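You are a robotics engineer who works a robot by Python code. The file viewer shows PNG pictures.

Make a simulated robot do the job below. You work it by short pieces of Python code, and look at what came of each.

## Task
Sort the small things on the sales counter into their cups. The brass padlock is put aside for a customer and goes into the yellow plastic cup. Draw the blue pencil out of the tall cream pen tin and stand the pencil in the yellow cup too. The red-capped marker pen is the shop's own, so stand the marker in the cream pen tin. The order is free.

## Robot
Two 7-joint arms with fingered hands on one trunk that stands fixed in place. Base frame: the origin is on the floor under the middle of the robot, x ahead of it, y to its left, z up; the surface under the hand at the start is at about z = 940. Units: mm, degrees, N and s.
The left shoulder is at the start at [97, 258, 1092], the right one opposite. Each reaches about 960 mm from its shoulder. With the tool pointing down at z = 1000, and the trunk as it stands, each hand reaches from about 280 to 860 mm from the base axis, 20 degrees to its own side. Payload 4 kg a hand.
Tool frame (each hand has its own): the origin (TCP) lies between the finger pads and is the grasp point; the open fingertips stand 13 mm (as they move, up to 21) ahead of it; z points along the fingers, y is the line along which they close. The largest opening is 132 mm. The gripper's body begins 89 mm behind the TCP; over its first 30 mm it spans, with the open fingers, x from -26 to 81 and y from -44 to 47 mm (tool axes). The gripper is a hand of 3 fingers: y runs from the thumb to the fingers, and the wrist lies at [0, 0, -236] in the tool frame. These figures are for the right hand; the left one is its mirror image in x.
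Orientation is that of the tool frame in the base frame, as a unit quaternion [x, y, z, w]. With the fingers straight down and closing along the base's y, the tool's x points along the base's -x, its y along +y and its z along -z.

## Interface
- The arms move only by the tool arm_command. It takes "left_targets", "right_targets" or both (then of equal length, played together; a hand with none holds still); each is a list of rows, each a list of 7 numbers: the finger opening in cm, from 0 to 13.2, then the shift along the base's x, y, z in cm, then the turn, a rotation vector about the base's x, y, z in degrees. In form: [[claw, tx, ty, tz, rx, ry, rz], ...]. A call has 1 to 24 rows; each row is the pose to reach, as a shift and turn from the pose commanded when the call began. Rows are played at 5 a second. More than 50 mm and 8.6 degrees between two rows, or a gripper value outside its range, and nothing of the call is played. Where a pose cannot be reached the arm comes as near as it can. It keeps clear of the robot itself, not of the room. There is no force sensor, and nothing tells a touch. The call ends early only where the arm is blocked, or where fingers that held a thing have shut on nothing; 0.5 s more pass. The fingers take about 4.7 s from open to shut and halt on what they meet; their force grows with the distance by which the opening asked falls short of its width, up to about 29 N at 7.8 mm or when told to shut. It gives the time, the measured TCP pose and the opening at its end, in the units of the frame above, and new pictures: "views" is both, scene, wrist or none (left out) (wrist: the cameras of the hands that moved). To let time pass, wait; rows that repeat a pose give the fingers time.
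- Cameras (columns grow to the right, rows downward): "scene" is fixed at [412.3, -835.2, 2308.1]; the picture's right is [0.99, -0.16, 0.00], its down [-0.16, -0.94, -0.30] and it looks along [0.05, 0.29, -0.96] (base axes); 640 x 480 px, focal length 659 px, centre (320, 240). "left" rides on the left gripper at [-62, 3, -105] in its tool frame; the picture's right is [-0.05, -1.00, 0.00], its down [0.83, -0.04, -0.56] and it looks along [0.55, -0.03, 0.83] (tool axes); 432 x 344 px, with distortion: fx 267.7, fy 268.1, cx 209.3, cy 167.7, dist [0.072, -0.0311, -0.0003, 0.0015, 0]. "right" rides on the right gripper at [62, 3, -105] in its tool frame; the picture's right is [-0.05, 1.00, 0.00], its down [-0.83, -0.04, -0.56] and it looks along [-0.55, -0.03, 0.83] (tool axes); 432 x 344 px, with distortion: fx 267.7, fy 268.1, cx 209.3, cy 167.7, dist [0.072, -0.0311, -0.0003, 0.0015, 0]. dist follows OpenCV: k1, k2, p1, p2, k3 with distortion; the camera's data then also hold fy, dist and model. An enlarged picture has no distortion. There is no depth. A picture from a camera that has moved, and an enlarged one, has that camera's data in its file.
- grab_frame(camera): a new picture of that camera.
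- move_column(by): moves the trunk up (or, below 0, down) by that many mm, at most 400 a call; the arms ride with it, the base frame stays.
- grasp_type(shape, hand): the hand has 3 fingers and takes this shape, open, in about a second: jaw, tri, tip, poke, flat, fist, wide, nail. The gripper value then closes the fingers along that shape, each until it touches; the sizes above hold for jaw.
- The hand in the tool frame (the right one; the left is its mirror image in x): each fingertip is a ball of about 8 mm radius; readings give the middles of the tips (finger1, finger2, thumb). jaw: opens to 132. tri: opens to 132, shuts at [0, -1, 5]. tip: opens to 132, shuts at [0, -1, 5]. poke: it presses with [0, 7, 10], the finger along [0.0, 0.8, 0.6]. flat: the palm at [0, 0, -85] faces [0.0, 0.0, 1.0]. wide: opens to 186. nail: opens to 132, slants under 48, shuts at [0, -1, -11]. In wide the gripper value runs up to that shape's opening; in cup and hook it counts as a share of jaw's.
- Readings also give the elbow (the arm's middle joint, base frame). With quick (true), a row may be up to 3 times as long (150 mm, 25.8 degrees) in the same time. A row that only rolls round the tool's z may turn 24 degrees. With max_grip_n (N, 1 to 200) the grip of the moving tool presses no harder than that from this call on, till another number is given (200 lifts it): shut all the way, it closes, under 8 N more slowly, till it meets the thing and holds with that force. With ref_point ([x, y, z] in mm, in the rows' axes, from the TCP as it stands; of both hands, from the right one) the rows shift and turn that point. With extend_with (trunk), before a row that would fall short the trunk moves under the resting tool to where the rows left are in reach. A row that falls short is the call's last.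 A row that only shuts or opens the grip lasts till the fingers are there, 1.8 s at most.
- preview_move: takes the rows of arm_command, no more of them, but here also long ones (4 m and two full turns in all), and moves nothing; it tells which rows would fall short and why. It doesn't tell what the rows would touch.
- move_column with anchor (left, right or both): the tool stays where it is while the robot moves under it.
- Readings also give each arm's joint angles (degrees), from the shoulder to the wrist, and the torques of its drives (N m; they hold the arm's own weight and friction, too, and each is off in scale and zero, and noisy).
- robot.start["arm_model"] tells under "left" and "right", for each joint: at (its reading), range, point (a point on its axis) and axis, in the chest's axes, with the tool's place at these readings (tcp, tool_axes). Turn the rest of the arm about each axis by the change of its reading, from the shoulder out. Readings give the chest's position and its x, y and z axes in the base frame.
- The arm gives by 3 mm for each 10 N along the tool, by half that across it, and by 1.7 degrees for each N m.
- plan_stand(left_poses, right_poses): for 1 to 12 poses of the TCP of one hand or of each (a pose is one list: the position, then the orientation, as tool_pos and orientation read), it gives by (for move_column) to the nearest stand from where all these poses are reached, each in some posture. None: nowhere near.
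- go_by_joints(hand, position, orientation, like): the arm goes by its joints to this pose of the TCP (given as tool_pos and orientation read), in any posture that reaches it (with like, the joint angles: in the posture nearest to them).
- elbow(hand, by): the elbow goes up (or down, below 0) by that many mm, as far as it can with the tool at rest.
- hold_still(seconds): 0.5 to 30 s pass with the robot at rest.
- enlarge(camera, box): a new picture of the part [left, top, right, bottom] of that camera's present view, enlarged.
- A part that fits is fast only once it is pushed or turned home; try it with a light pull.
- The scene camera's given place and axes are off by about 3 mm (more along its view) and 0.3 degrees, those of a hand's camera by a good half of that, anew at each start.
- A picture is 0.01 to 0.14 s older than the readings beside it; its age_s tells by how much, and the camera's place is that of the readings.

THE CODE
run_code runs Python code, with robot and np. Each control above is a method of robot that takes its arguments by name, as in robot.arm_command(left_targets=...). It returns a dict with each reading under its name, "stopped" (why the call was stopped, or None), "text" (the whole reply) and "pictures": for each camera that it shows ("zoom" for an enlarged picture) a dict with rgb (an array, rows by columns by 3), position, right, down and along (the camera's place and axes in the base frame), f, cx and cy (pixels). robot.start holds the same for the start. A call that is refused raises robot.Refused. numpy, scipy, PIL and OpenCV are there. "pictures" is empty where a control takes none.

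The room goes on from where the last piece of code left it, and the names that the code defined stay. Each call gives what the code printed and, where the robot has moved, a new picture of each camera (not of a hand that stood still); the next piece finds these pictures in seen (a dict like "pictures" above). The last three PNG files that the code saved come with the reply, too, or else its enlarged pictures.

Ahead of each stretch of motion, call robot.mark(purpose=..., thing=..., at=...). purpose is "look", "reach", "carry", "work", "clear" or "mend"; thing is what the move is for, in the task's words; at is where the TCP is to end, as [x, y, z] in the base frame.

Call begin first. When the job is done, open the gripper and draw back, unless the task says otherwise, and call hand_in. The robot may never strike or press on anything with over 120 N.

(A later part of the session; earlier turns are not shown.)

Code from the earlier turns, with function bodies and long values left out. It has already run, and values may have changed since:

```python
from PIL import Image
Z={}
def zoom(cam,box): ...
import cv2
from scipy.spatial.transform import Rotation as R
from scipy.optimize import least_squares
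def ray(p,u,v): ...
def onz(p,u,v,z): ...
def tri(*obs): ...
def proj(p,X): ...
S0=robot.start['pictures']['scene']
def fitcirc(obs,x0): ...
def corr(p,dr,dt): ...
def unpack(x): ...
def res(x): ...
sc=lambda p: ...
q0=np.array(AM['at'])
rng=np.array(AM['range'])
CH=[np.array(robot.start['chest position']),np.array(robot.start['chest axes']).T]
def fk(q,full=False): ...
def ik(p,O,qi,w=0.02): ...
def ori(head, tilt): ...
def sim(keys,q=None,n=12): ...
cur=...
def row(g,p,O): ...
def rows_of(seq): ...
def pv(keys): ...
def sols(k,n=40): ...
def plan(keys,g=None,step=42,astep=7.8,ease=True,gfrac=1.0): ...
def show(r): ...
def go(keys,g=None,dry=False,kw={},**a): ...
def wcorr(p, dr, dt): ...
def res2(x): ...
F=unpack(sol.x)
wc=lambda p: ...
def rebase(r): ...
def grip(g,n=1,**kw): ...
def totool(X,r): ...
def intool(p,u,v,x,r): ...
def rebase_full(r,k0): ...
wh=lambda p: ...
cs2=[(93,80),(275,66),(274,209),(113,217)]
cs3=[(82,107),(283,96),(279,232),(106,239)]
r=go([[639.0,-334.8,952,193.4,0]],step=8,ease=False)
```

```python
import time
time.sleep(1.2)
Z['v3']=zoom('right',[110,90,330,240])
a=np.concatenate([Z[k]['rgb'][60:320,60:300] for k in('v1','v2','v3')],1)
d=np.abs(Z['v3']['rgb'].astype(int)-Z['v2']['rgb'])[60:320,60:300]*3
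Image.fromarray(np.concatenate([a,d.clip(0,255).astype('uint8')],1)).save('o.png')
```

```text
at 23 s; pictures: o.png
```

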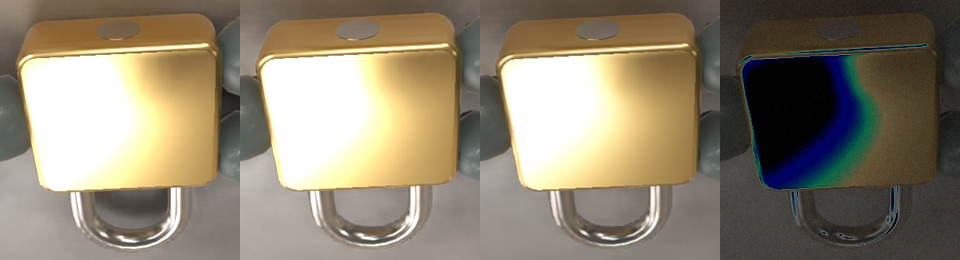

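```python
def hand_pts(h,nail):
    S=[]
    if nail and h<26: ch=[(h+8,-10,9),(h+28,-17,11),(h*.5+50,-45,12),(36,-88,13)]
    else: ch=[(h+8,5,9),(h*.8+25,-13,11),(h*.5+42,-42,12),(36,-88,13)]
    for x,s in((12,1),(-12,1),(0,-1)):
        for a,b in zip(ch[:-1],ch[1:]):
            for t in np.linspace(0,1,4):
                y,z,rr=np.array(a)*(1-t)+np.array(b)*t;S.append((x,s*y,z,rr))
    for z in(-95,-115,-135):
        for y in(-37,0,37):
            for x in(-18,18):S.append((x,y,z,11))
    for x in(45,66):
        for y in(-12,18):S.append((x,y,-104,18))
    for z in(-170,-200):S.append((0,0,z,42))
    S.append((0,0,-236,80))
    return np.array(S)
def d_cyl(P,c,rad,top):
    a=np.hypot(P[:,0]-c[0],P[:,1]-c[1])-rad;b=P[:,2]-top
    return np.hypot(np.maximum(a,0),np.maximum(b,0))+np.minimum(np.maximum(a,b),0)
def d_poly(P,V,top):
    V=np.array(V,np.float32);a=np.array([-cv2.pointPolygonTest(V,(float(p[0]),float(p[1])),True) for p in P]);b=P[:,2]-top
    return np.hypot(np.maximum(a,0),np.maximum(b,0))+np.minimum(np.maximum(a,b),0)
OB={'cup':lambda P:d_cyl(P,F['cup'],37,1036),'tin':lambda P:d_cyl(P,F['tin'],35.5,1110),
    'box':lambda P:d_poly(P,[F[k] for k in 'ABCD'],1208),
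    'pump':lambda P:np.minimum(d_poly(P,[(295,-622),(300,-616),(360,-660),(355,-684),(335,-684)],1116),d_cyl(P,[346,-669],45,1075)),
    'brown':lambda P:d_poly(P,[(520,-705),(625,-800),(450,-990),(345,-895)],1300),'top':lambda P:P[:,2]-939}
def clear(P,nail=True,h=None):
    out={k:(1e9,) for k in OB}
    for i,(g_,k) in enumerate(P):
        S=hand_pts(g_*5 if h is None else h,nail);X=k[:3]+S[:,:3]@ori(*k[3:]).T
        for n,f in OB.items():
            d=f(X)-S[:,3];j=d.argmin()
            if d[j]<out[n][0]:out[n]=(round(d[j],1),i,S[j,:3].round().tolist())
    print({k:v for k,v in out.items() if v[0]<80});return min(v[0] for k,v in out.items() if k!='top')
keys=[[632,-336,1005,194,0],[570,-350,1072,203,-24],[501,-365,1074,215,-64]]
P=go(keys,dry=True,step=20,astep=5.5)
if clear(P,h=18)>8:
    robot.mark(purpose='carry',thing='brass padlock',at=[500,-365,1061])
    r=go(keys,step=20,astep=5.5)
    Z['v4']=zoom('right',[110,90,330,240]);Z['y']=zoom('scene',[270,165,370,255])
```

```text
17 rows
every row is in reach
right fingertips at the last pose, as now bent (base frame): [[473.0, -352.0, 1069.0], [482.0, -346.0, 1091.0], [507.0, -393.0, 1080.0]]
{'cup': (np.float64(22.6), 16, [12.0, 26.0, -10.0]), 'pump': (np.float64(65.8), 16, [0.0, 0.0, -236.0]), 'top': (np.float64(23.8), 0, [12.0, 26.0, -10.0])}
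17 rows
clock: 26.8
left_tool_pos: [490.4, -6.4, 1323.3]
left_orientation: [-0.001, 1.0, 0.002, 0.0]
left_opening: 132.0
left_shape: jaw
left_fingertips: [[-11.9, 74.2, 5.5], [12.1, 73.7, 4.5], [-0.4, -74.7, 3.6]]
left_joint angles: [165.2, 4.0, -118.1, 49.2, -31.5, 115.2, -46.7]
left_joint torques: [11.25, 3.48, 2.82, -5.73, 0.78, -0.2, -0.27]
left_elbow: [279.9, 254.0, 1379.6]
right_tool_pos: [522.7, -358.9, 1075.1]
right_orientation: [-0.246, 0.876, 0.104, 0.401]
right_opening: 35.7
right_shape: nail
right_fingertips: [[11.8, 26.5, -10.4], [-11.7, 25.0, -11.0], [-0.2, -27.4, -10.9]]
right_joint angles: [-4.7, 74.4, 51.2, 120.8, -81.3, 74.8, 81.6]
right_joint torques: [9.15, 16.13, 11.55, -0.04, 0.82, -0.56, -0.03]
right_elbow: [89.9, -591.1, 1023.1]
right joints allow a turn about the tool's z of: [90.0, -250.0]
trunk travel left (down, up): [-138.0, 323.0]
chest position: [62.0, -1.4, 1101.6]
chest axes: [[0.9636, 0.0004, -0.2672], [0.0001, 1.0, 0.0019], [0.2672, -0.0018, 0.9636]]
stopped in row 16 (right hand): the arm was blocked; the commanded pose is now the measured one
stopped stopped in row 16 (right hand): the arm was blocked; the commanded pose is now the measured one t 26.8 pos [522.7, -358.9, 1075.1] cmd [ 501. -365. 1074.] open 35.7
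 rot err [-8.9 12.2 -4.1] q [-4.7, 74.4, 51.2, 120.8, -81.3, 74.8, 81.6] elbow [89.9, -591.1, 1023.1]
 tips [[11.8, 26.5, -10.4], [-11.7, 25.0, -11.0], [-0.2, -27.4, -10.9]] tq [9.15, 16.13, 11.55, -0.04, 0.82, -0.56, -0.03] chest [62.0, -1.4, 1101.6]
at 27 s; pictures: scene, right, 069_zoom.png, 070_zoom.png
```

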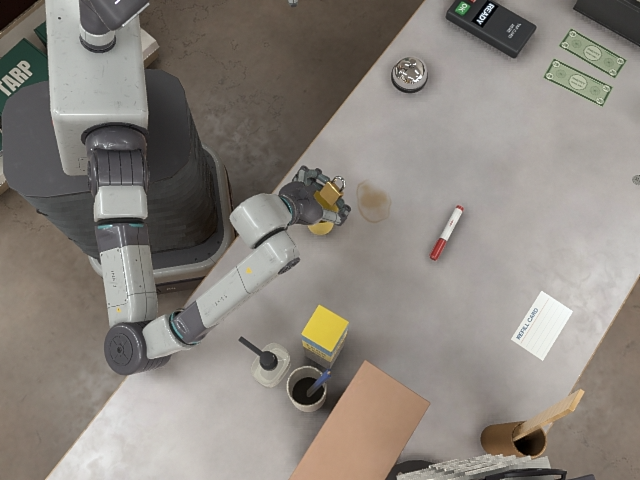

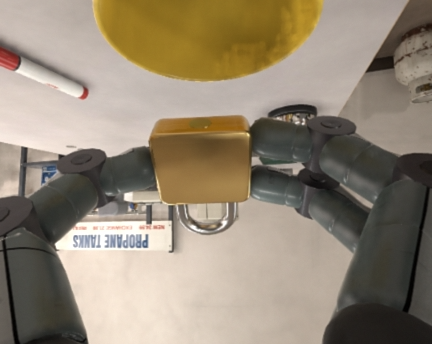

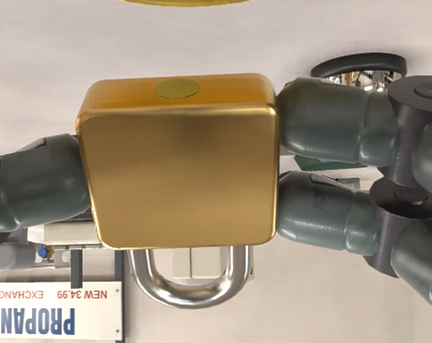

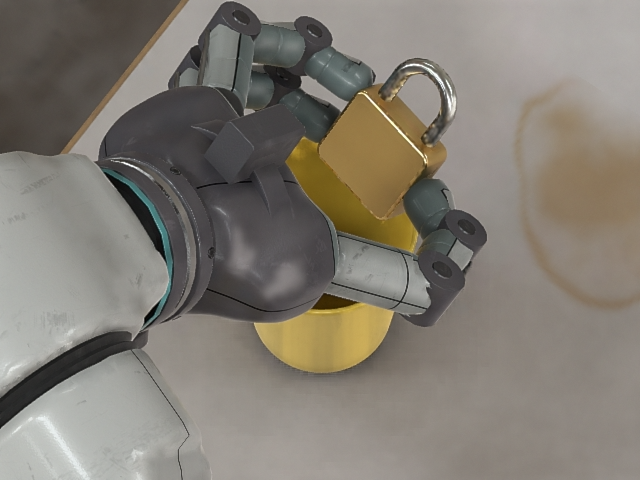

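```python
r_blk=r
rebase_full(r,[211,-49]);cur['g']=0
Z['b2']=zoom('scene',[230,290,390,430])
d=np.abs(cv2.GaussianBlur(Z['b2']['rgb'],(3,3),0).astype(int)-cv2.GaussianBlur(Z['b']['rgb'],(3,3),0))*4
Image.fromarray(np.concatenate([Z['b2']['rgb'],d.clip(0,255).astype('uint8')],1)).save('o.png')
Z['el']=zoom('scene',[70,230,310,410]);Image.fromarray(Z['el']['rgb']).save('o2.png')
def jac(q):
    p,O,P,A=fk(q,True);return p,O,np.concatenate([np.cross(A,p-P).T,A.T*300]),P
def track(q,ks,Wt=np.ones(7),kc=0.0):
    q=np.array(q,float);out=[]
    for k in ks:
        for it in range(6):
            p,O,J,P=jac(q);e=np.r_[k[:3]-p,300*R.from_matrix(ori(*k[3:])@O.T).as_rotvec()]
            w=Wt.copy()
            for _ in range(3):
                Jw=J*w;Ji=(w[:,None]*Jw.T)@np.linalg.inv(Jw@Jw.T+25*np.eye(6))
                dq=np.degrees(Ji@e)
                if it==0: dq+=(np.eye(7)-Ji@J)@(kc*w*(rng.mean(1)-q))
                bad=((q+dq>rng[:,1])|(q+dq<rng[:,0]))&(w>0)
                if not bad.any():break
                w[bad]=0
            q=np.clip(q+dq,rng[:,0],rng[:,1])
        out.append((q.copy(),P[3],np.linalg.norm(e)))
    return out
def path(k0,keys,**a):
    sv=cur['k'];cur['k']=np.array(k0,float);P=plan(keys,**a);cur['k']=sv;return [k for _,k in P]
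DATA=[(q0,path([381,-546,1276,180,0],[[520,-460,1235,225,0],[726,-346,1022,294.3,0]]),[-42.2,145.6,49.7,50.5,-57.2,91.8,-17.0]),
([-46.2,144.3,47.8,54.6,-57.2,84.6,-16.0],path([729,-343,954,295,0],[[727,-343,1000,294,0],[635.5,-351,1086,259,-30.6]]),[-32.7,119.2,54.3,73.5,-43.6,87.1,19.8]),
([-32.7,119.2,54.3,73.5,-43.6,87.1,19.8],path([635.5,-351,1086,259,-30.6],[[638,-333,985,193,0]]),[-28.3,135.3,38.2,79.8,-56.7,82.3,95.2]),
([-30.3,134.4,37.4,81.5,-58.0,78.9,95.1],path([638,-334,953,193,0],[[632,-336,1005,194,0],[570,-350,1072,203,-24],list(cur['k'])],step=20,astep=5.5),r['right_joint angles'])]
for kc in (0,0.01):
  for qa,ks,qb in DATA:
    o=track(qa,ks,kc=kc)[-1];print(kc,o[0],np.array(qb),o[1],fk(np.array(qb),True)[2][3])
print([o[1] for o in track(r['right_joint angles'],path(cur['k'],[[501,-365,1074,215,-64]],astep=5))])
```

```text
[ 522.7 -358.9 1075.1  211.   -49. ]
0 [-42.7 146.8  47.4  48.8 -55.1  91.2 -18.3] [-42.2 145.6  49.7  50.5 -57.2  91.8 -17. ] [ 360.3 -423.8 1232.5] [ 355.8 -429.5 1234. ]
0 [-33.  120.   53.   72.3 -42.5  86.7  18.6] [-32.7 119.2  54.3  73.5 -43.6  87.1  19.8] [ 252.9 -539.  1206.5] [ 249.2 -541.5 1205.4]
0 [-30.3 135.1  39.5  78.6 -57.4  82.3  94.7] [-28.3 135.3  38.2  79.8 -56.7  82.3  95.2] [ 296.1 -482.8 1254.3] [ 290.9 -482.5 1260.9]
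0 [  3.   72.4  44.1 119.8 -82.9  76.9  81.5] [ -4.7  74.4  51.2 120.8 -81.3  74.8  81.6] [ 102.  -588.  1008.5] [  92.8 -591.3 1022.8]
0.01 [-42.7 146.9  47.3  48.9 -55.   91.2 -18.4] [-42.2 145.6  49.7  50.5 -57.2  91.8 -17. ] [ 360.2 -423.7 1232.7] [ 355.8 -429.5 1234. ]
0.01 [-28.7 121.4  46.   72.8 -38.9  85.   16.8] [-32.7 119.2  54.3  73.5 -43.6  87.1  19.8] [ 249.3 -535.6 1219.2] [ 249.2 -541.5 1205.4]
0.01 [-26.2 138.5  31.5  79.2 -51.6  78.8  92.4] [-28.3 135.3  38.2  79.8 -56.7  82.3  95.2] [ 293.  -470.1 1274.2] [ 290.9 -482.5 1260.9]
0.01 [ 13.4  68.5  36.9 119.7 -86.3  81.7  82. ] [ -4.7  74.4  51.2 120.8 -81.3  74.8  81.6] [ 119.  -580.5  985.3] [  92.8 -591.3 1022.8]
[array([  87.7, -588.2, 1009.7]), array([  78.2, -580.5,  984.8]), array([  69.1, -570.9,  961.1]), array([  60.6, -559.5,  938.7]), array([  56.5, -553.3,  928. ])]
at 27 s; pictures: o.png, o2.png
```

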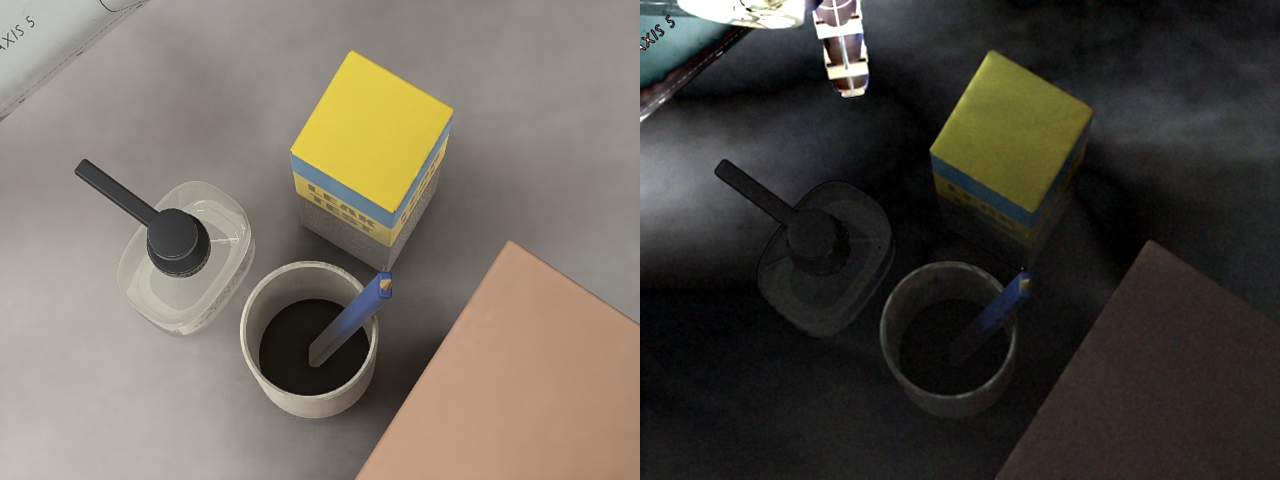

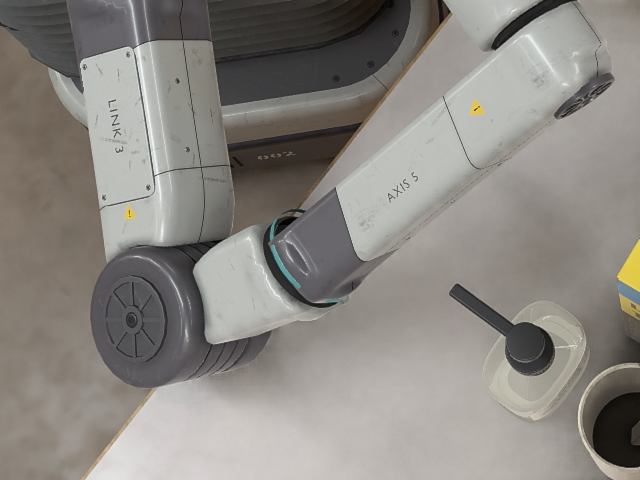

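```python
def cam_in_tool(p,pos,quat):
    O=R.from_quat(quat).as_matrix();q=dict(p)
    for k in('right','down','along'):q[k]=O.T@p[k]
    q['position']=O.T@(p['position']-np.array(pos));return q
c0=cam_in_tool(sc(Z['l']),robot.start['right_tool_pos'],robot.start['right_orientation'])
c1=cam_in_tool(sc(Z['r']),[635.5,-351.1,1085.8],[-0.614,0.744,0.168,0.203])
c2=cam_in_tool(sc(Z['y']),r['right_tool_pos'],r['right_orientation'])
print('block back face',tri((c0,356,203),(c2,230,150)),tri((c0,356,203),(c1,285,50)),tri((c1,285,50),(c2,230,150)))
def onx(p,u,v,x):
    o,d=ray(p,u,v);return o+d*(x-o[0])/d[0]
print('outline',[onx(c2,*q,0) for q in [(100,155),(130,100),(190,86),(335,270),(300,320),(200,312),(140,335),(60,155)]])
print('thumb knuckle',onx(c2,442,268,11),onx(c2,467,228,10),'f2',onx(c2,238,17,-23),onx(c2,313,30,-22), onx(c2,442,268,-11),onx(c2,467,228,-10))
q=np.array(r['right_joint angles']);p,O,P_,A_=fk(q,True)
im=seen['scene']['rgb'].copy()
def arm_pts(q):
    p,O,P,A=fk(q,True);S=[]
    for t in(.3,.55,.8):S.append((*(P[1]+(P[3]-P[1])*t),62))
    for s in(-32,32):S.append((*(P[3]+A[3]*s),68))
    w=P[5]-A[5]*60
    S.append((*P[4],58))
    for t in(.25,.5,.75,1):S.append((*(P[4]+(w-P[4])*t),52))
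    S.append((*P[5],55));S.append((*(P[5]+A[5]*20),55))
    return np.array(S)
for s in arm_pts(q):
    u=proj(sc(S0),s[:3])[0];cv2.circle(im,(int(u[0]),int(u[1])),int(s[3]*659/((s[:3]-S0['position'])@S0['along'])),(255,0,0),1)
im0=S0['rgb'].copy()
for s in arm_pts(q0):
    u=proj(sc(S0),s[:3])[0];cv2.circle(im0,(int(u[0]),int(u[1])),int(s[3]*659/((s[:3]-S0['position'])@S0['along'])),(255,0,0),1)
Image.fromarray(cv2.resize(np.concatenate([im[100:420,:360],im0[100:420,:360]],1),None,fx=2,fy=2)).save('o.png')
```

```text
block back face (array([ -38.9,   -0.7, -135.5]), array([0.5, 0.5])) (array([ -42.2,    1.9, -122.6]), array([3.3, 3.3])) (array([ -45.1,    0.2, -140.6]), array([3.5, 3.5]))
outline [array([   0. ,   36.3, -140.7]), array([   0. ,   53.9, -106.1]), array([  0. ,  51.9, -73.1]), array([  0. , -38.3, -83.1]), array([   0. ,  -51.1, -118.3]), array([   0. ,  -34. , -157.4]), array([   0. ,  -33.7, -189.9]), array([   0. ,   41.3, -157.6])]
thumb knuckle [ 11.  -48.8 -16.7] [ 10.  -38.   12.2] f2 [-23.   59.8 -54. ] [-22.   45.7 -21.9] [-11.  -58.6 -48.8] [-10.  -47.3 -17.9]
at 27 s; pictures: o.png
```

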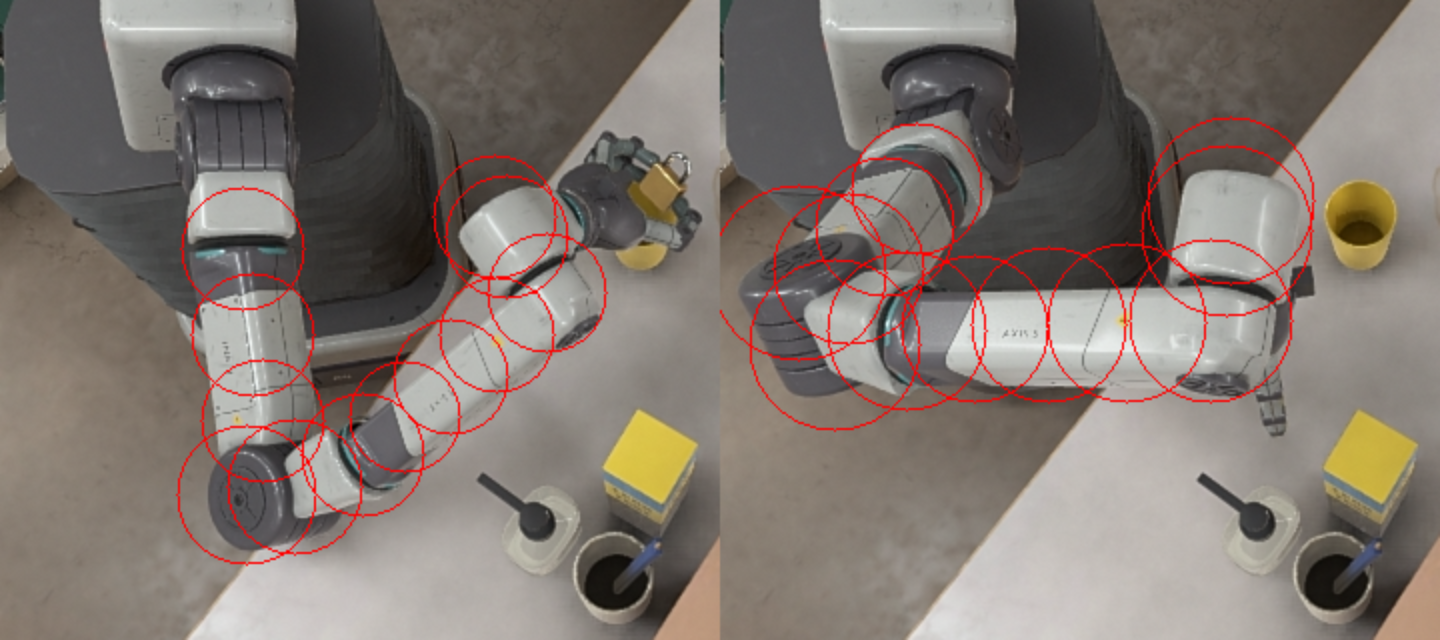

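```python
_hp=hand_pts
def hand_pts(h,nail):
    S=_hp(h,nail)[:-1]
    return np.r_[S,[(-42,0,-130,14),(-42,0,-110,14),(0,26,-110,28),(0,-24,-110,28)]]
OB['top']=lambda P:d_poly(P,[(900,212),(-300,-988),(100,-1388),(1300,-188)],939)
def raise_elbow(q,by):
    q=np.array(q,float);p0,O0,J,P=jac(q);zt_=P[3][2]+by
    for it in range(600):
        p,O,J,P=jac(q)
        if abs(P[3][2]-zt_)<3:break
        n=np.linalg.svd(J)[2][-1];dz=fk(q+n*.1,True)[2][3][2]-P[3][2]
        e=np.r_[p0-p,300*R.from_matrix(O0@O.T).as_rotvec()]
        qn=q+n*np.sign(dz*by)+np.degrees(np.linalg.pinv(J)@e)
        if ((qn>rng[:,1])|(qn<rng[:,0])).any():break
        q=qn
    return q
def check(q,k0,keys,**a):
    ks=path(k0,keys,**a);o=track(q,ks);m={k:1e9 for k in OB}
    for qq,_,_ in o:
        S=arm_pts(qq)
        for n,f in OB.items():m[n]=min(m[n],(f(S[:,:3])-S[:,3]).min())
    Q=np.array([x[0] for x in o])
    print('  ->',np.round(keys[-1]).tolist(),'q',Q[-1].round().tolist(),'elb',o[-1][1].round().tolist(),'err %.1f'%max(x[2] for x in o),'lim',[int(i)+1 for i in np.where(np.minimum(Q-rng[:,0],rng[:,1]-Q).min(0)<3)[0]],{k:int(v) for k,v in m.items() if v<70})
    return Q[-1]
route=[[[500,-365,1061,217,-70]],
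 [[500,-380,1130,225,-55],[440,-520,1260,290,15],[345,-708,1190,350,80]],
 [[443,-723,1160,350,80]],[[450,-723,1350,350,81]],[[440,-600,1490,365,85],[493,-371,1300,400,88]],[[493,-371,1160,400,88]],
 [[440,-420,1180,400,80],[620,-480,1180,405,45],[790,-402,980,412,8],[790,-402,940,412,5]],[[760,-420,1030,410,18],[520,-520,1300,385,70],[400,-728,1290,350,88]],[[409,-729,1145,350,85]]]
for by in (100,160,220,300):
    q=raise_elbow(r['right_joint angles'],by);print(by,q,fk(q,True)[2][3]);k=cur['k']
    for seg in route: q=check(q,k,seg);k=seg[-1]
```

```text
100 [-65.4  77.3 103.3 121.3 -71.2  61.7  77.9] [  51.9 -595.7 1093. ]
  -> [500, -365, 1061, 217, -70] q [-60.0, 61.0, 80.0, 128.0, -49.0, 39.0, 42.0] elb [-35.0, -569.0, 1052.0] err 0.0 lim [1] {'box': 64, 'pump': 17, 'top': 56}
  -> [345, -708, 1190, 350, 80] q [138.0, 138.0, -77.0, 106.0, -71.0, 57.0, -118.0] elb [-101.0, -507.0, 972.0] err 0.0 lim [6] {'box': 31, 'pump': 8, 'top': 53}
  -> [443, -723, 1160, 350, 80] q [138.0, 129.0, -88.0, 102.0, -76.0, 46.0, -117.0] elb [-62.0, -542.0, 991.0] err 0.0 lim [] {'top': 52}
  -> [450, -723, 1350, 350, 81] q [132.0, 106.0, -60.0, 84.0, -84.0, 66.0, -105.0] elb [31.0, -592.0, 1078.0] err 0.0 lim [] {'top': 41}
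  -> [493, -371, 1300, 400, 88] q [124.0, 108.0, -77.0, 116.0, -34.0, 43.0, -129.0] elb [24.0, -590.0, 1076.0] err 0.0 lim [] {'pump': 63, 'top': 48}
  -> [493, -371, 1160, 400, 88] q [128.0, 121.0, -102.0, 128.0, -27.0, 35.0, -154.0] elb [-36.0, -565.0, 1030.0] err 0.0 lim [] {'pump': 15, 'top': 45}
  -> [790, -402, 940, 412, 5] q [110.0, 29.0, -80.0, 20.0, -96.0, 96.0, -150.0] elb [408.0, -394.0, 1124.0] err 0.0 lim [] {'cup': 3, 'box': -22, 'pump': 0, 'brown': 7, 'top': 64}
  -> [400, -728, 1290, 350, 88] q [117.0, 128.0, -67.0, 97.0, -57.0, 41.0, -121.0] elb [-89.0, -542.0, 1067.0] err 0.0 lim [] {'cup': 16, 'box': -26, 'pump': 2, 'brown': 41}
  -> [409, -729, 1145, 350, 85] q [128.0, 137.0, -90.0, 105.0, -56.0, 34.0, -133.0] elb [-112.0, -512.0, 1004.0] err 0.0 lim [] {}
160 [-65.4  77.3 103.3 121.3 -71.2  61.7  77.9] [  51.9 -595.7 1093. ]
  -> [500, -365, 1061, 217, -70] q [-60.0, 61.0, 80.0, 128.0, -49.0, 39.0, 42.0] elb [-35.0, -569.0, 1052.0] err 0.0 lim [1] {'box': 64, 'pump': 17, 'top': 56}
  -> [345, -708, 1190, 350, 80] q [138.0, 138.0, -77.0, 106.0, -71.0, 57.0, -118.0] elb [-101.0, -507.0, 972.0] err 0.0 lim [6] {'box': 31, 'pump': 8, 'top': 53}
  -> [443, -723, 1160, 350, 80] q [138.0, 129.0, -88.0, 102.0, -76.0, 46.0, -117.0] elb [-62.0, -542.0, 991.0] err 0.0 lim [] {'top': 52}
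  -> [450, -723, 1350, 350, 81] q [132.0, 106.0, -60.0, 84.0, -84.0, 66.0, -105.0] elb [31.0, -592.0, 1078.0] err 0.0 lim [] {'top': 41}
  -> [493, -371, 1300, 400, 88] q [124.0, 108.0, -77.0, 116.0, -34.0, 43.0, -129.0] elb [24.0, -590.0, 1076.0] err 0.0 lim [] {'pump': 63, 'top': 48}
  -> [493, -371, 1160, 400, 88] q [128.0, 121.0, -102.0, 128.0, -27.0, 35.0, -154.0] elb [-36.0, -565.0, 1030.0] err 0.0 lim [] {'pump': 15, 'top': 45}
  -> [790, -402, 940, 412, 5] q [110.0, 29.0, -80.0, 20.0, -96.0, 96.0, -150.0] elb [408.0, -394.0, 1124.0] err 0.0 lim [] {'cup': 3, 'box': -22, 'pump': 0, 'brown': 7, 'top': 64}
  -> [400, -728, 1290, 350, 88] q [117.0, 128.0, -67.0, 97.0, -57.0, 41.0, -121.0] elb [-89.0, -542.0, 1067.0] err 0.0 lim [] {'cup': 16, 'box': -26, 'pump': 2, 'brown': 41}
  -> [409, -729, 1145, 350, 85] q [128.0, 137.0, -90.0, 105.0, -56.0, 34.0, -133.0] elb [-112.0, -512.0, 1004.0] err 0.0 lim [] {}
220 [-65.4  77.3 103.3 121.3 -71.2  61.7  77.9] [  51.9 -595.7 1093. ]
  -> [500, -365, 1061, 217, -70] q [-60.0, 61.0, 80.0, 128.0, -49.0, 39.0, 42.0] elb [-35.0, -569.0, 1052.0] err 0.0 lim [1] {'box': 64, 'pump': 17, 'top': 56}
  -> [345, -708, 1190, 350, 80] q [138.0, 138.0, -77.0, 106.0, -71.0, 57.0, -118.0] elb [-101.0, -507.0, 972.0] err 0.0 lim [6] {'box': 31, 'pump': 8, 'top': 53}
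  -> [443, -723, 1160, 350, 80] q [138.0, 129.0, -88.0, 102.0, -76.0, 46.0, -117.0] elb [-62.0, -542.0, 991.0] err 0.0 lim [] {'top': 52}
  -> [450, -723, 1350, 350, 81] q [132.0, 106.0, -60.0, 84.0, -84.0, 66.0, -105.0] elb [31.0, -592.0, 1078.0] err 0.0 lim [] {'top': 41}
  -> [493, -371, 1300, 400, 88] q [124.0, 108.0, -77.0, 116.0, -34.0, 43.0, -129.0] elb [24.0, -590.0, 1076.0] err 0.0 lim [] {'pump': 63, 'top': 48}
  -> [493, -371, 1160, 400, 88] q [128.0, 121.0, -102.0, 128.0, -27.0, 35.0, -154.0] elb [-36.0, -565.0, 1030.0] err 0.0 lim [] {'pump': 15, 'top': 45}
  -> [790, -402, 940, 412, 5] q [110.0, 29.0, -80.0, 20.0, -96.0, 96.0, -150.0] elb [408.0, -394.0, 1124.0] err 0.0 lim [] {'cup': 3, 'box': -22, 'pump': 0, 'brown': 7, 'top': 64}
  -> [400, -728, 1290, 350, 88] q [117.0, 128.0, -67.0, 97.0, -57.0, 41.0, -121.0] elb [-89.0, -542.0, 1067.0] err 0.0 lim [] {'cup': 16, 'box': -26, 'pump': 2, 'brown': 41}
  -> [409, -729, 1145, 350, 85] q [128.0, 137.0, -90.0, 105.0, -56.0, 34.0, -133.0] elb [-112.0, -512.0, 1004.0] err 0.0 lim [] {}
300 [-65.4  77.3 103.3 121.3 -71.2  61.7  77.9] [  51.9 -595.7 1093. ]
  -> [500, -365, 1061, 217, -70] q [-60.0, 61.0, 80.0, 128.0, -49.0, 39.0, 42.0] elb [-35.0, -569.0, 1052.0] err 0.0 lim [1] {'box': 64, 'pump': 17, 'top': 56}
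  -> [345, -708, 1190, 350, 80] q [138.0, 138.0, -77.0, 106.0, -71.0, 57.0, -118.0] elb [-101.0, -507.0, 972.0] err 0.0 lim [6] {'box': 31, 'pump': 8, 'top': 53}
  -> [443, -723, 1160, 350, 80] q [138.0, 129.0, -88.0, 102.0, -76.0, 46.0, -117.0] elb [-62.0, -542.0, 991.0] err 0.0 lim [] {'top': 52}
  -> [450, -723, 1350, 350, 81] q [132.0, 106.0, -60.0, 84.0, -84.0, 66.0, -105.0] elb [31.0, -592.0, 1078.0] err 0.0 lim [] {'top': 41}
  -> [493, -371, 1300, 400, 88] q [124.0, 108.0, -77.0, 116.0, -34.0, 43.0, -129.0] elb [24.0, -590.0, 1076.0] err 0.0 lim [] {'pump': 63, 'top': 48}
  -> [493, -371, 1160, 400, 88] q [128.0, 121.0, -102.0, 128.0, -27.0, 35.0, -154.0] elb [-36.0, -565.0, 1030.0] err 0.0 lim [] {'pump': 15, 'top': 45}
  -> [790, -402, 940, 412, 5] q [110.0, 29.0, -80.0, 20.0, -96.0, 96.0, -150.0] elb [408.0, -394.0, 1124.0] err 0.0 lim [] {'cup': 3, 'box': -22, 'pump': 0, 'brown': 7, 'top': 64}
  -> [400, -728, 1290, 350, 88] q [117.0, 128.0, -67.0, 97.0, -57.0, 41.0, -121.0] elb [-89.0, -542.0, 1067.0] err 0.0 lim [] {'cup': 16, 'box': -26, 'pump': 2, 'brown': 41}
  -> [409, -729, 1145, 350, 85] q [128.0, 137.0, -90.0, 105.0, -56.0, 34.0, -133.0] elb [-112.0, -512.0, 1004.0] err 0.0 lim [] {}
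at 27 s; pictures: none, as the robot has not moved
```

```python
def pose(k): return [float(a) for a in k[:3]]+R.from_matrix(ori(k[3],k[4])).as_quat().tolist()
for dz in (60,120,180,240):
    up=pose([97,-258,2040+dz,0,180])
    a=robot.plan_stand(right_poses=[up])
    print(dz,a['text'][:80],'|',[robot.plan_stand(right_poses=[up,pose(m)])['text'][:60] for m in ([788,-404,940,52,4],[733,-476,940,232,0])])
```

```text
60 by: 200.0 | ['by: None', 'by: None']
120 by: 300.0 | ['by: None', 'by: None']
180 by: 300.0 | ['by: None', 'by: None']
240 by: 300.0 | ['by: None', 'by: None']
at 27 s; pictures: scene
```

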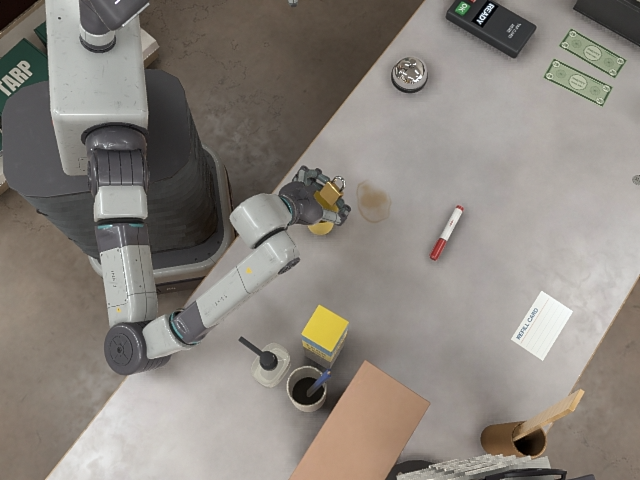

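```python
for dz in (-60,-20,0,20):
    up=pose([97,-258,2040+dz,0,180])
    a=robot.plan_stand(right_poses=[up])
    print(dz,a['text'][:80],'|',[robot.plan_stand(right_poses=[up,pose(m)])['text'][:60] for m in ([788,-404,940,52,4],[733,-476,940,232,0])])
for dz in (-100,0,60,180):
    up=pose([97,-258,2040+dz,0,180]);lo,hi=500,900
    for i in range(6):
        m=(lo+hi)/2
        if robot.plan_stand(right_poses=[up,pose([m,-258,940,232,0])])['by'] is None:hi=m
        else:lo=m
    print(dz,lo,robot.plan_stand(right_poses=[up,pose([lo,-258,940,232,0])])['by'])
```

```text
-60 by: 100.0 | ['by: None', 'by: 0.0']
-20 by: 100.0 | ['by: None', 'by: None']
0 by: 200.0 | ['by: None', 'by: None']
20 by: 200.0 | ['by: None', 'by: None']
-100 781.25 0.0
0 737.5 100.0
60 737.5 100.0
180 700.0 200.0
at 27 s; pictures: scene
```

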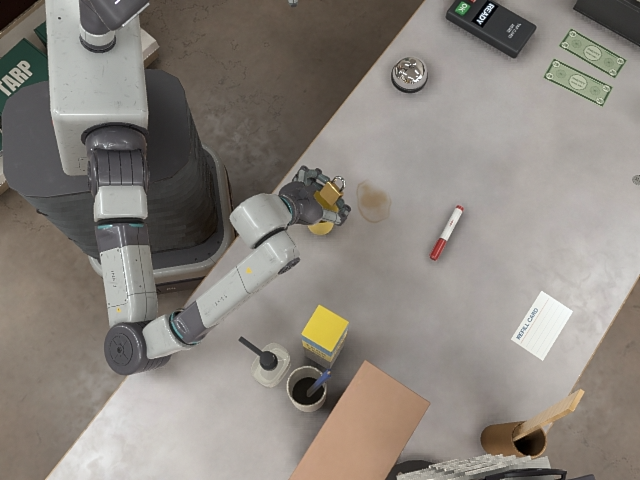

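```python
robot.mark(purpose='mend',thing='brass padlock',at=[523,-359,1075])
r=robot.move_column(by=150,anchor='right');print(r['text'])
def setch(r): CH[0]=np.array(r['chest position']);CH[1]=np.array(r['chest axes']).T
setch(r);print(fk(np.array(r['right_joint angles']),True)[::2])
```

```text
clock: 29.7
left_tool_pos: [491.1, -7.3, 1471.7]
left_orientation: [-0.001, 1.0, 0.003, 0.0]
left_opening: 132.0
left_shape: jaw
left_fingertips: [[-11.9, 74.2, 5.5], [12.1, 73.7, 4.5], [-0.4, -74.7, 3.6]]
left_joint angles: [150.6, -2.9, -130.6, 37.1, -26.3, 114.9, -56.7]
left_joint torques: [13.88, 3.59, 1.62, -6.21, 0.84, -0.07, -0.33]
left_elbow: [238.6, 212.6, 1527.6]
right_tool_pos: [522.1, -359.0, 1074.9]
right_orientation: [-0.245, 0.877, 0.104, 0.401]
right_opening: 35.7
right_shape: nail
right_fingertips: [[11.8, 26.5, -10.4], [-11.7, 25.0, -11.0], [-0.2, -27.4, -10.9]]
right_joint angles: [-16.8, 70.3, 26.2, 116.2, -92.4, 53.6, 72.2]
right_joint torques: [10.61, 15.64, 14.31, 2.45, 1.1, -0.43, 0.03]
right_elbow: [24.7, -584.1, 1153.2]
trunk travel left (down, up): [-288.0, 173.0]
chest position: [-1.2, -2.5, 1262.0]
chest axes: [[0.9967, 0.0002, -0.0815], [0.0, 1.0, 0.0021], [0.0815, -0.0021, 0.9967]]
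(array([ 517.5, -357. , 1077.8]), array([[  34.3, -185. , 1259.1],
       [  34.4, -258.6, 1259.1],
       [  21.9, -354.5, 1227.2],
       [  23.9, -583. , 1154.3],
       [ 146.1, -578.1, 1169.5],
       [ 363.1, -446.7, 1232.7],
       [ 399. , -425.8, 1196.6]]))
at 30 s; pictures: scene, left
```

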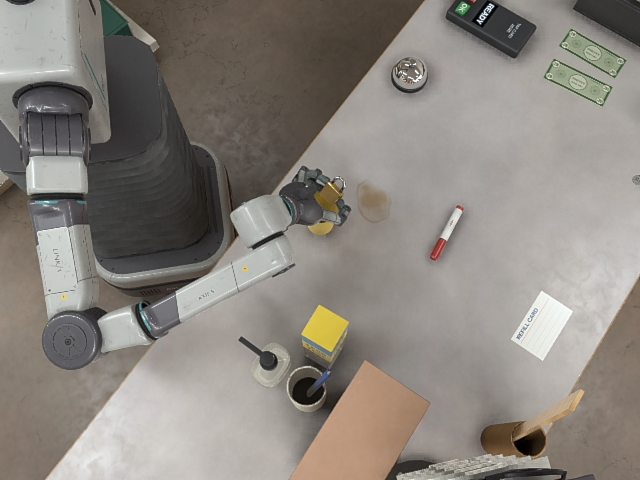

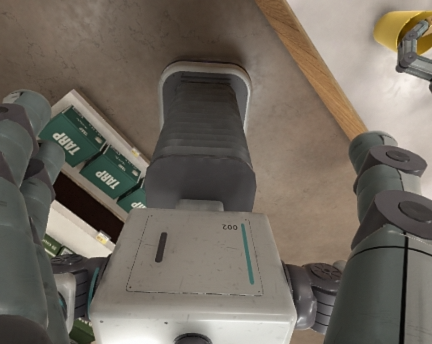

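```python
rebase_full(r,[211,-49])
W4=robot.grab_frame(camera='right')['pictures']['right']
pts=[(94,15),(112,47),(150,72),(200,80),(250,74),(295,50),(320,15)]
for c_ in (lambda p:p,wc):
  for z in (1033,1035.7,1038):
    X=np.array([onz(c_(W4),*q,z)[:2] for q in pts]);s=least_squares(lambda c:np.hypot(*(X-c[:2]).T)-c[2],[493,-371,37]);print(z,s.x)
q=np.array(r['right_joint angles']);k=cur['k']
route[0]=[[499,-365.5,1061,214,-76]]
for seg in route[:6]: q=check(q,k,seg);k=seg[-1]
P=go([[503,-364,1071,213.5,-70],[499.5,-366,1061,214,-76]],dry=True,step=12,astep=5.5);clear(P,h=18)
Image.fromarray(W4['rgb']).save('o.png')
```

```text
[ 522.1 -359.  1074.9  210.9  -48.9]
1033 [ 503.  -368.7   39.7]
1035.7 [ 499.5 -370.7   38.1]
1038 [ 496.5 -372.4   36.6]
1033 [ 499.4 -369.4   39. ]
1035.7 [ 495.9 -371.4   37.3]
1038 [ 492.8 -373.1   35.8]
  -> [499.0, -366.0, 1061.0, 214.0, -76.0] q [-21.0, 39.0, 28.0, 115.0, -77.0, 45.0, 32.0] elb [-51.0, -482.0, 1016.0] err 0.0 lim [] {'box': 69, 'pump': 35, 'top': 43}
  -> [345, -708, 1190, 350, 80] q [122.0, 145.0, -105.0, 110.0, -60.0, 30.0, -141.0] elb [-193.0, -479.0, 1132.0] err 0.0 lim [2] {'box': 33, 'pump': 16, 'top': 57}
  -> [443, -723, 1160, 350, 80] q [127.0, 130.0, -116.0, 101.0, -61.0, 20.0, -140.0] elb [-125.0, -536.0, 1141.0] err 0.0 lim [] {}
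  -> [450, -723, 1350, 350, 81] q [107.0, 119.0, -81.0, 97.0, -68.0, 32.0, -115.0] elb [-102.0, -570.0, 1233.0] err 0.0 lim [] {}
  -> [493, -371, 1300, 400, 88] q [125.0, 111.0, -116.0, 121.0, -27.0, 30.0, -159.0] elb [-43.0, -585.0, 1197.0] err 0.0 lim [] {}
  -> [493, -371, 1160, 400, 88] q [144.0, 125.0, -145.0, 119.0, -38.0, 34.0, -169.0] elb [-61.0, -548.0, 1107.0] err 8.4 lim [3, 7] {'pump': 31}
6 rows
every row is in reach
right fingertips at the last pose, as now bent (base frame): [[474.0, -352.0, 1053.0], [480.0, -349.0, 1076.0], [507.0, -394.0, 1064.0]]
{'cup': (np.float64(6.7), 5, [12.0, 33.0, -12.0]), 'top': (np.float64(65.1), 5, [66.0, -12.0, -104.0])}
at 30 s; pictures: scene, o.png
```

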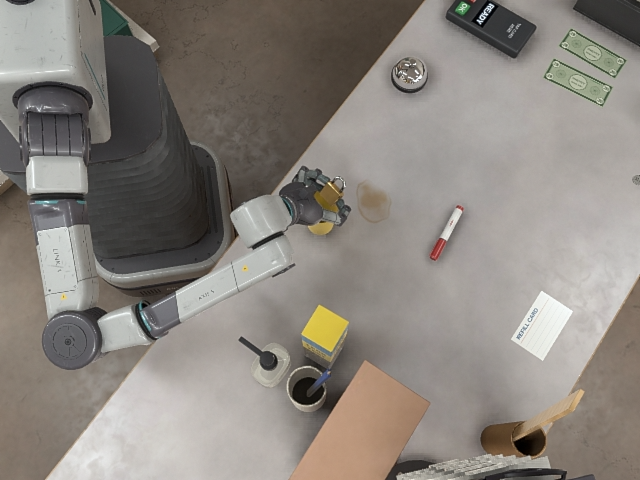

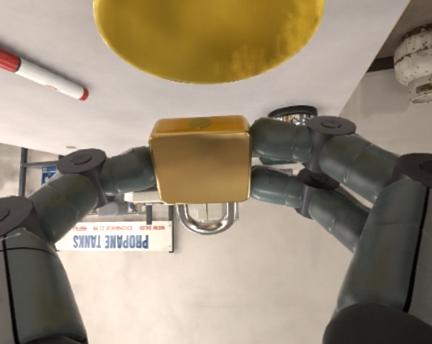

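```python
robot.mark(purpose='carry',thing='brass padlock',at=[499,-368,1060])
r=go([[503,-365.5,1071,213.5,-70],[499,-368,1060,214,-77]],step=12,astep=5.5)
Z['y2']=zoom('scene',[270,165,370,255]);Z['y3']=zoom('left',[350,0,432,100])
```

```text
7 rows
stopped None t 31.5 pos [499.6, -370.3, 1060.2] cmd [ 499. -368. 1060.] open 35.7
 rot err [-0.1  0.1 -0.1] q [-21.0, 36.8, 28.5, 115.3, -77.1, 46.0, 30.4] elbow [-50.3, -472.7, 1011.9]
 tips [[11.8, 26.5, -10.4], [-11.7, 25.0, -11.0], [-0.2, -27.4, -10.9]] tq [5.66, 12.48, 10.08, 5.72, 1.03, -0.32, 0.03] chest [-1.7, -2.2, 1262.1]
at 31 s; pictures: scene, right, 134_zoom.png, 135_zoom.png
```

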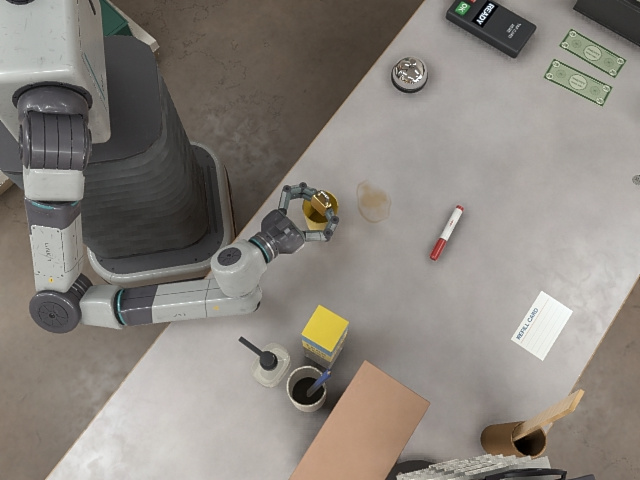

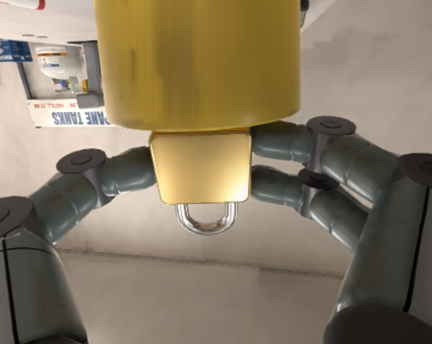

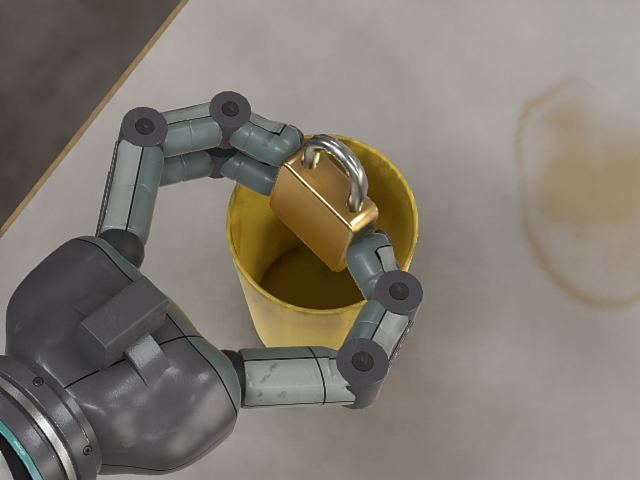

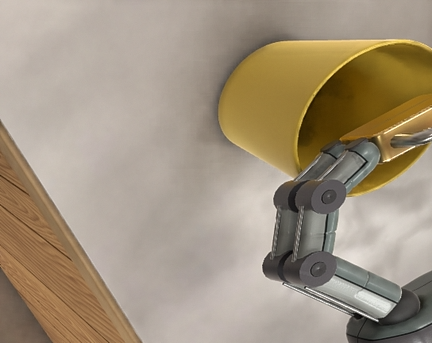

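```python
robot.mark(purpose='clear',thing='brass padlock',at=[499,-368,1060])
r=grip(4.8)
Z['y4']=zoom('scene',[285,175,360,245]);Z['y5']=zoom('left',[370,0,432,80])
```

```text
stopped None t 32.6 pos [499.9, -370.3, 1060.3] cmd [ 499. -368. 1060.] open 48.4
 rot err [-0.1  0.1 -0.2] q [-21.0, 37.0, 28.5, 115.2, -77.2, 46.0, 30.6] elbow [-50.3, -472.7, 1011.9]
 tips [[12.1, 31.4, -11.1], [-12.0, 32.0, -10.4], [0.2, -32.8, -10.9]] tq [5.06, 12.32, 9.52, 5.17, 0.91, -0.2, 0.0] chest [-1.7, -2.2, 1262.1]
at 33 s; pictures: scene, right, 138_zoom.png, 139_zoom.png
```

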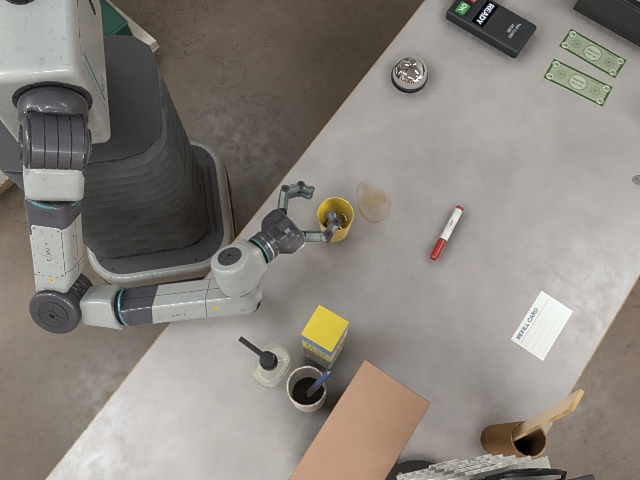

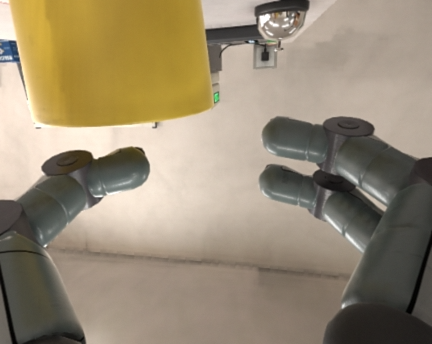

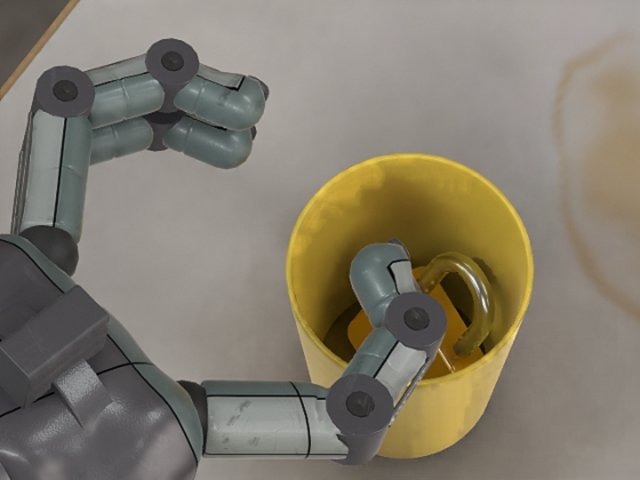

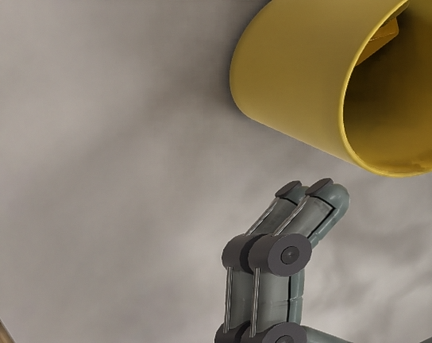

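```python
time.sleep(0.5)
Z['y6']=zoom('scene',[285,175,360,245])
X=np.array([onz(sc(Z['y4']),*q,1035.7) for q in [(286,268),(534,270),(410,153),(440,383),(320,347),(320,190),(498,187)]])[:,:2]
s=least_squares(lambda c:np.hypot(*(X-c[:2]).T)-c[2],[493,-371,37]);print(s.x,s.fun,np.linalg.norm(s.x[:2]-F['cup'][:2]))
print(onz(sc(Z['y4']),403,458,938.6))
cup0=F['cup'].copy();F['cup'][:2]=s.x[:2]
```

```text
[ 520.8 -391.4   36.9] [ 0.3 -0.1 -0.1  0.1 -0.2 -0.1  0.1] 34.885381652103185
[ 515.9 -420.1  938.6]
at 33 s; pictures: 141_zoom.png
```

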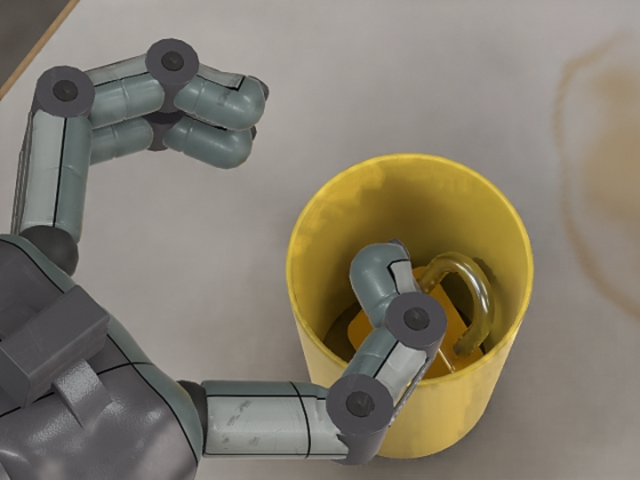

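```python
_ori=ori
def ori(head,tilt,roll=0.): return _ori(head,tilt)@R.from_euler('z',roll,degrees=True).as_matrix()
cur['k']=np.array([*cur['p'],34,77,180.]);print(np.abs(ori(*cur['k'][3:])-cur['O']).max())
def full(keys,g=None,nail=False,h=None,**a):
    P=go(keys,g=g,dry=True,**a);clear(P,nail,h);return check(np.array(r['right_joint angles']),cur['k'],keys,**{k:v for k,v in a.items() if k in('step','astep')})
setch(r);sv=cur['g'];cur['g']=13.2
keys=[[480,-388,1120,33,78,176],[400,-490,1185,21,80,122],[345,-620,1195,5,81,52],[368,-718,1172,-5,81,0]]
q=full(keys,g=2.6,astep=8.2,gfrac=0.8);cur['g']=sv;k=keys[-1]
for seg in [[[438,-724,1160,-5,81,0]],[[433,-727,1350,-5,81,0]],[[395,-660,1375,2,85,0],[430,-520,1350,15,89,0],[515,-395,1290,27,90,0]],[[515,-395,1165,27,90,0]]]: q=check(q,k,seg);k=seg[-1]
```

```text
2.220446049250313e-16
24 rows
every row is in reach
right fingertips at the last pose, as now bent (base frame): [[357.0, -749.0, 1186.0], [353.0, -749.0, 1163.0], [361.0, -684.0, 1174.0]]
{'cup': (np.float64(34.6), 0, [0.0, -71.0, 5.0]), 'tin': (np.float64(40.7), 23, [-12.0, 21.0, 5.0]), 'box': (np.float64(45.8), 21, [0.0, -21.0, 5.0]), 'pump': (np.float64(21.7), 15, [-12.0, 53.0, -42.0]), 'brown': (np.float64(75.8), 23, [12.0, 21.0, 5.0])}
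  -> [368, -718, 1172, -5, 81, 0] q [-15.0, 30.0, 73.0, 102.0, -88.0, 63.0, -138.0] elb [-51.0, -455.0, 994.0] err 0.0 lim [] {'pump': 10, 'top': 48}
  -> [438, -724, 1160, -5, 81, 0] q [-10.0, 35.0, 63.0, 96.0, -92.0, 56.0, -138.0] elb [-17.0, -475.0, 1001.0] err 0.0 lim [] {'top': 45}
  -> [433, -727, 1350, -5, 81, 0] q [-9.0, 57.0, 71.0, 93.0, -93.0, 65.0, -118.0] elb [7.0, -560.0, 1103.0] err 0.0 lim [] {'top': 55}
  -> [515, -395, 1290, 27, 90, 0] q [-1.0, 44.0, 38.0, 119.0, -85.0, 49.0, -121.0] elb [37.0, -510.0, 1029.0] err 0.0 lim [] {'pump': 62, 'top': 54}
  -> [515, -395, 1165, 27, 90, 0] q [-9.0, 28.0, 34.0, 117.0, -82.0, 48.0, -143.0] elb [-8.0, -435.0, 970.0] err 0.0 lim [] {'pump': 32, 'top': 37}
at 33 s; pictures: scene
```

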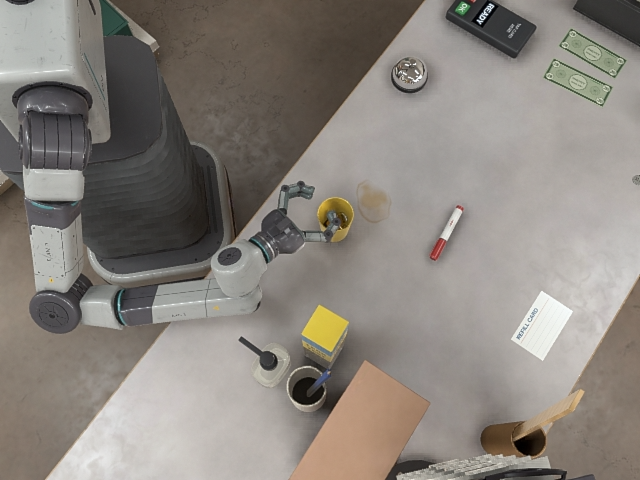

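```python
keys=[[475,-384,1140,32,78,176],[400,-485,1215,19,80,122],[345,-620,1215,4,81,52],[368,-718,1172,-5,81,0]]
cur['g']=13.2
q=full(keys,g=2.6,astep=8.4,step=46,gfrac=0.8)
robot.mark(purpose='reach',thing='blue pencil',at=[438,-724,1160])
r=robot.grasp_type(shape='jaw',hand='right');show(r)
r=go(keys,g=2.6,astep=8.4,step=46,gfrac=0.8)
Z['cup2']=zoom('scene',[305,190,370,250]);Z['p1']=zoom('right',[110,0,320,344])
```

```text
24 rows
every row is in reach
right fingertips at the last pose, as now bent (base frame): [[357.0, -749.0, 1186.0], [353.0, -749.0, 1163.0], [361.0, -684.0, 1174.0]]
{'cup': (np.float64(36.2), 0, [0.0, -71.0, 5.0]), 'tin': (np.float64(40.7), 23, [-12.0, 21.0, 5.0]), 'box': (np.float64(45.9), 21, [0.0, -21.0, 5.0]), 'pump': (np.float64(41.7), 15, [-12.0, 53.0, -42.0]), 'brown': (np.float64(75.8), 23, [12.0, 21.0, 5.0])}
  -> [368, -718, 1172, -5, 81, 0] q [-15.0, 30.0, 73.0, 102.0, -88.0, 63.0, -138.0] elb [-51.0, -455.0, 994.0] err 0.0 lim [] {'pump': 24, 'top': 51}
stopped None t 33.5 pos [499.9, -370.2, 1060.3] cmd [ 499. -368. 1060.] open 129.5
 rot err [-0.1  0.1 -0.2] q [-21.0, 37.0, 28.5, 115.2, -77.2, 46.0, 30.6] elbow [-50.3, -472.7, 1011.9]
 tips [[12.3, 70.9, 5.5], [-11.5, 71.2, 6.8], [0.3, -72.8, 4.8]] tq [5.04, 11.78, 9.56, 5.22, 0.93, -0.2, -0.01] chest [-0.6, -2.5, 1261.6]
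24 rows
stopped None t 38.8 pos [367.8, -719.7, 1173.3] cmd [ 368. -718. 1172.] open 25.9
 rot err [-0.2  0.2  0.3] q [-16.0, 30.4, 73.6, 102.0, -87.9, 62.8, -138.3] elbow [-53.4, -450.8, 997.3]
 tips [[11.8, 21.0, 5.9], [-12.2, 21.6, 5.1], [-0.1, -22.0, 4.3]] tq [0.02, 17.91, 7.7, 5.33, 0.97, -0.24, -0.04] chest [-1.1, -2.9, 1261.2]
at 39 s; pictures: scene, right, 147_zoom.png, 148_zoom.png
```

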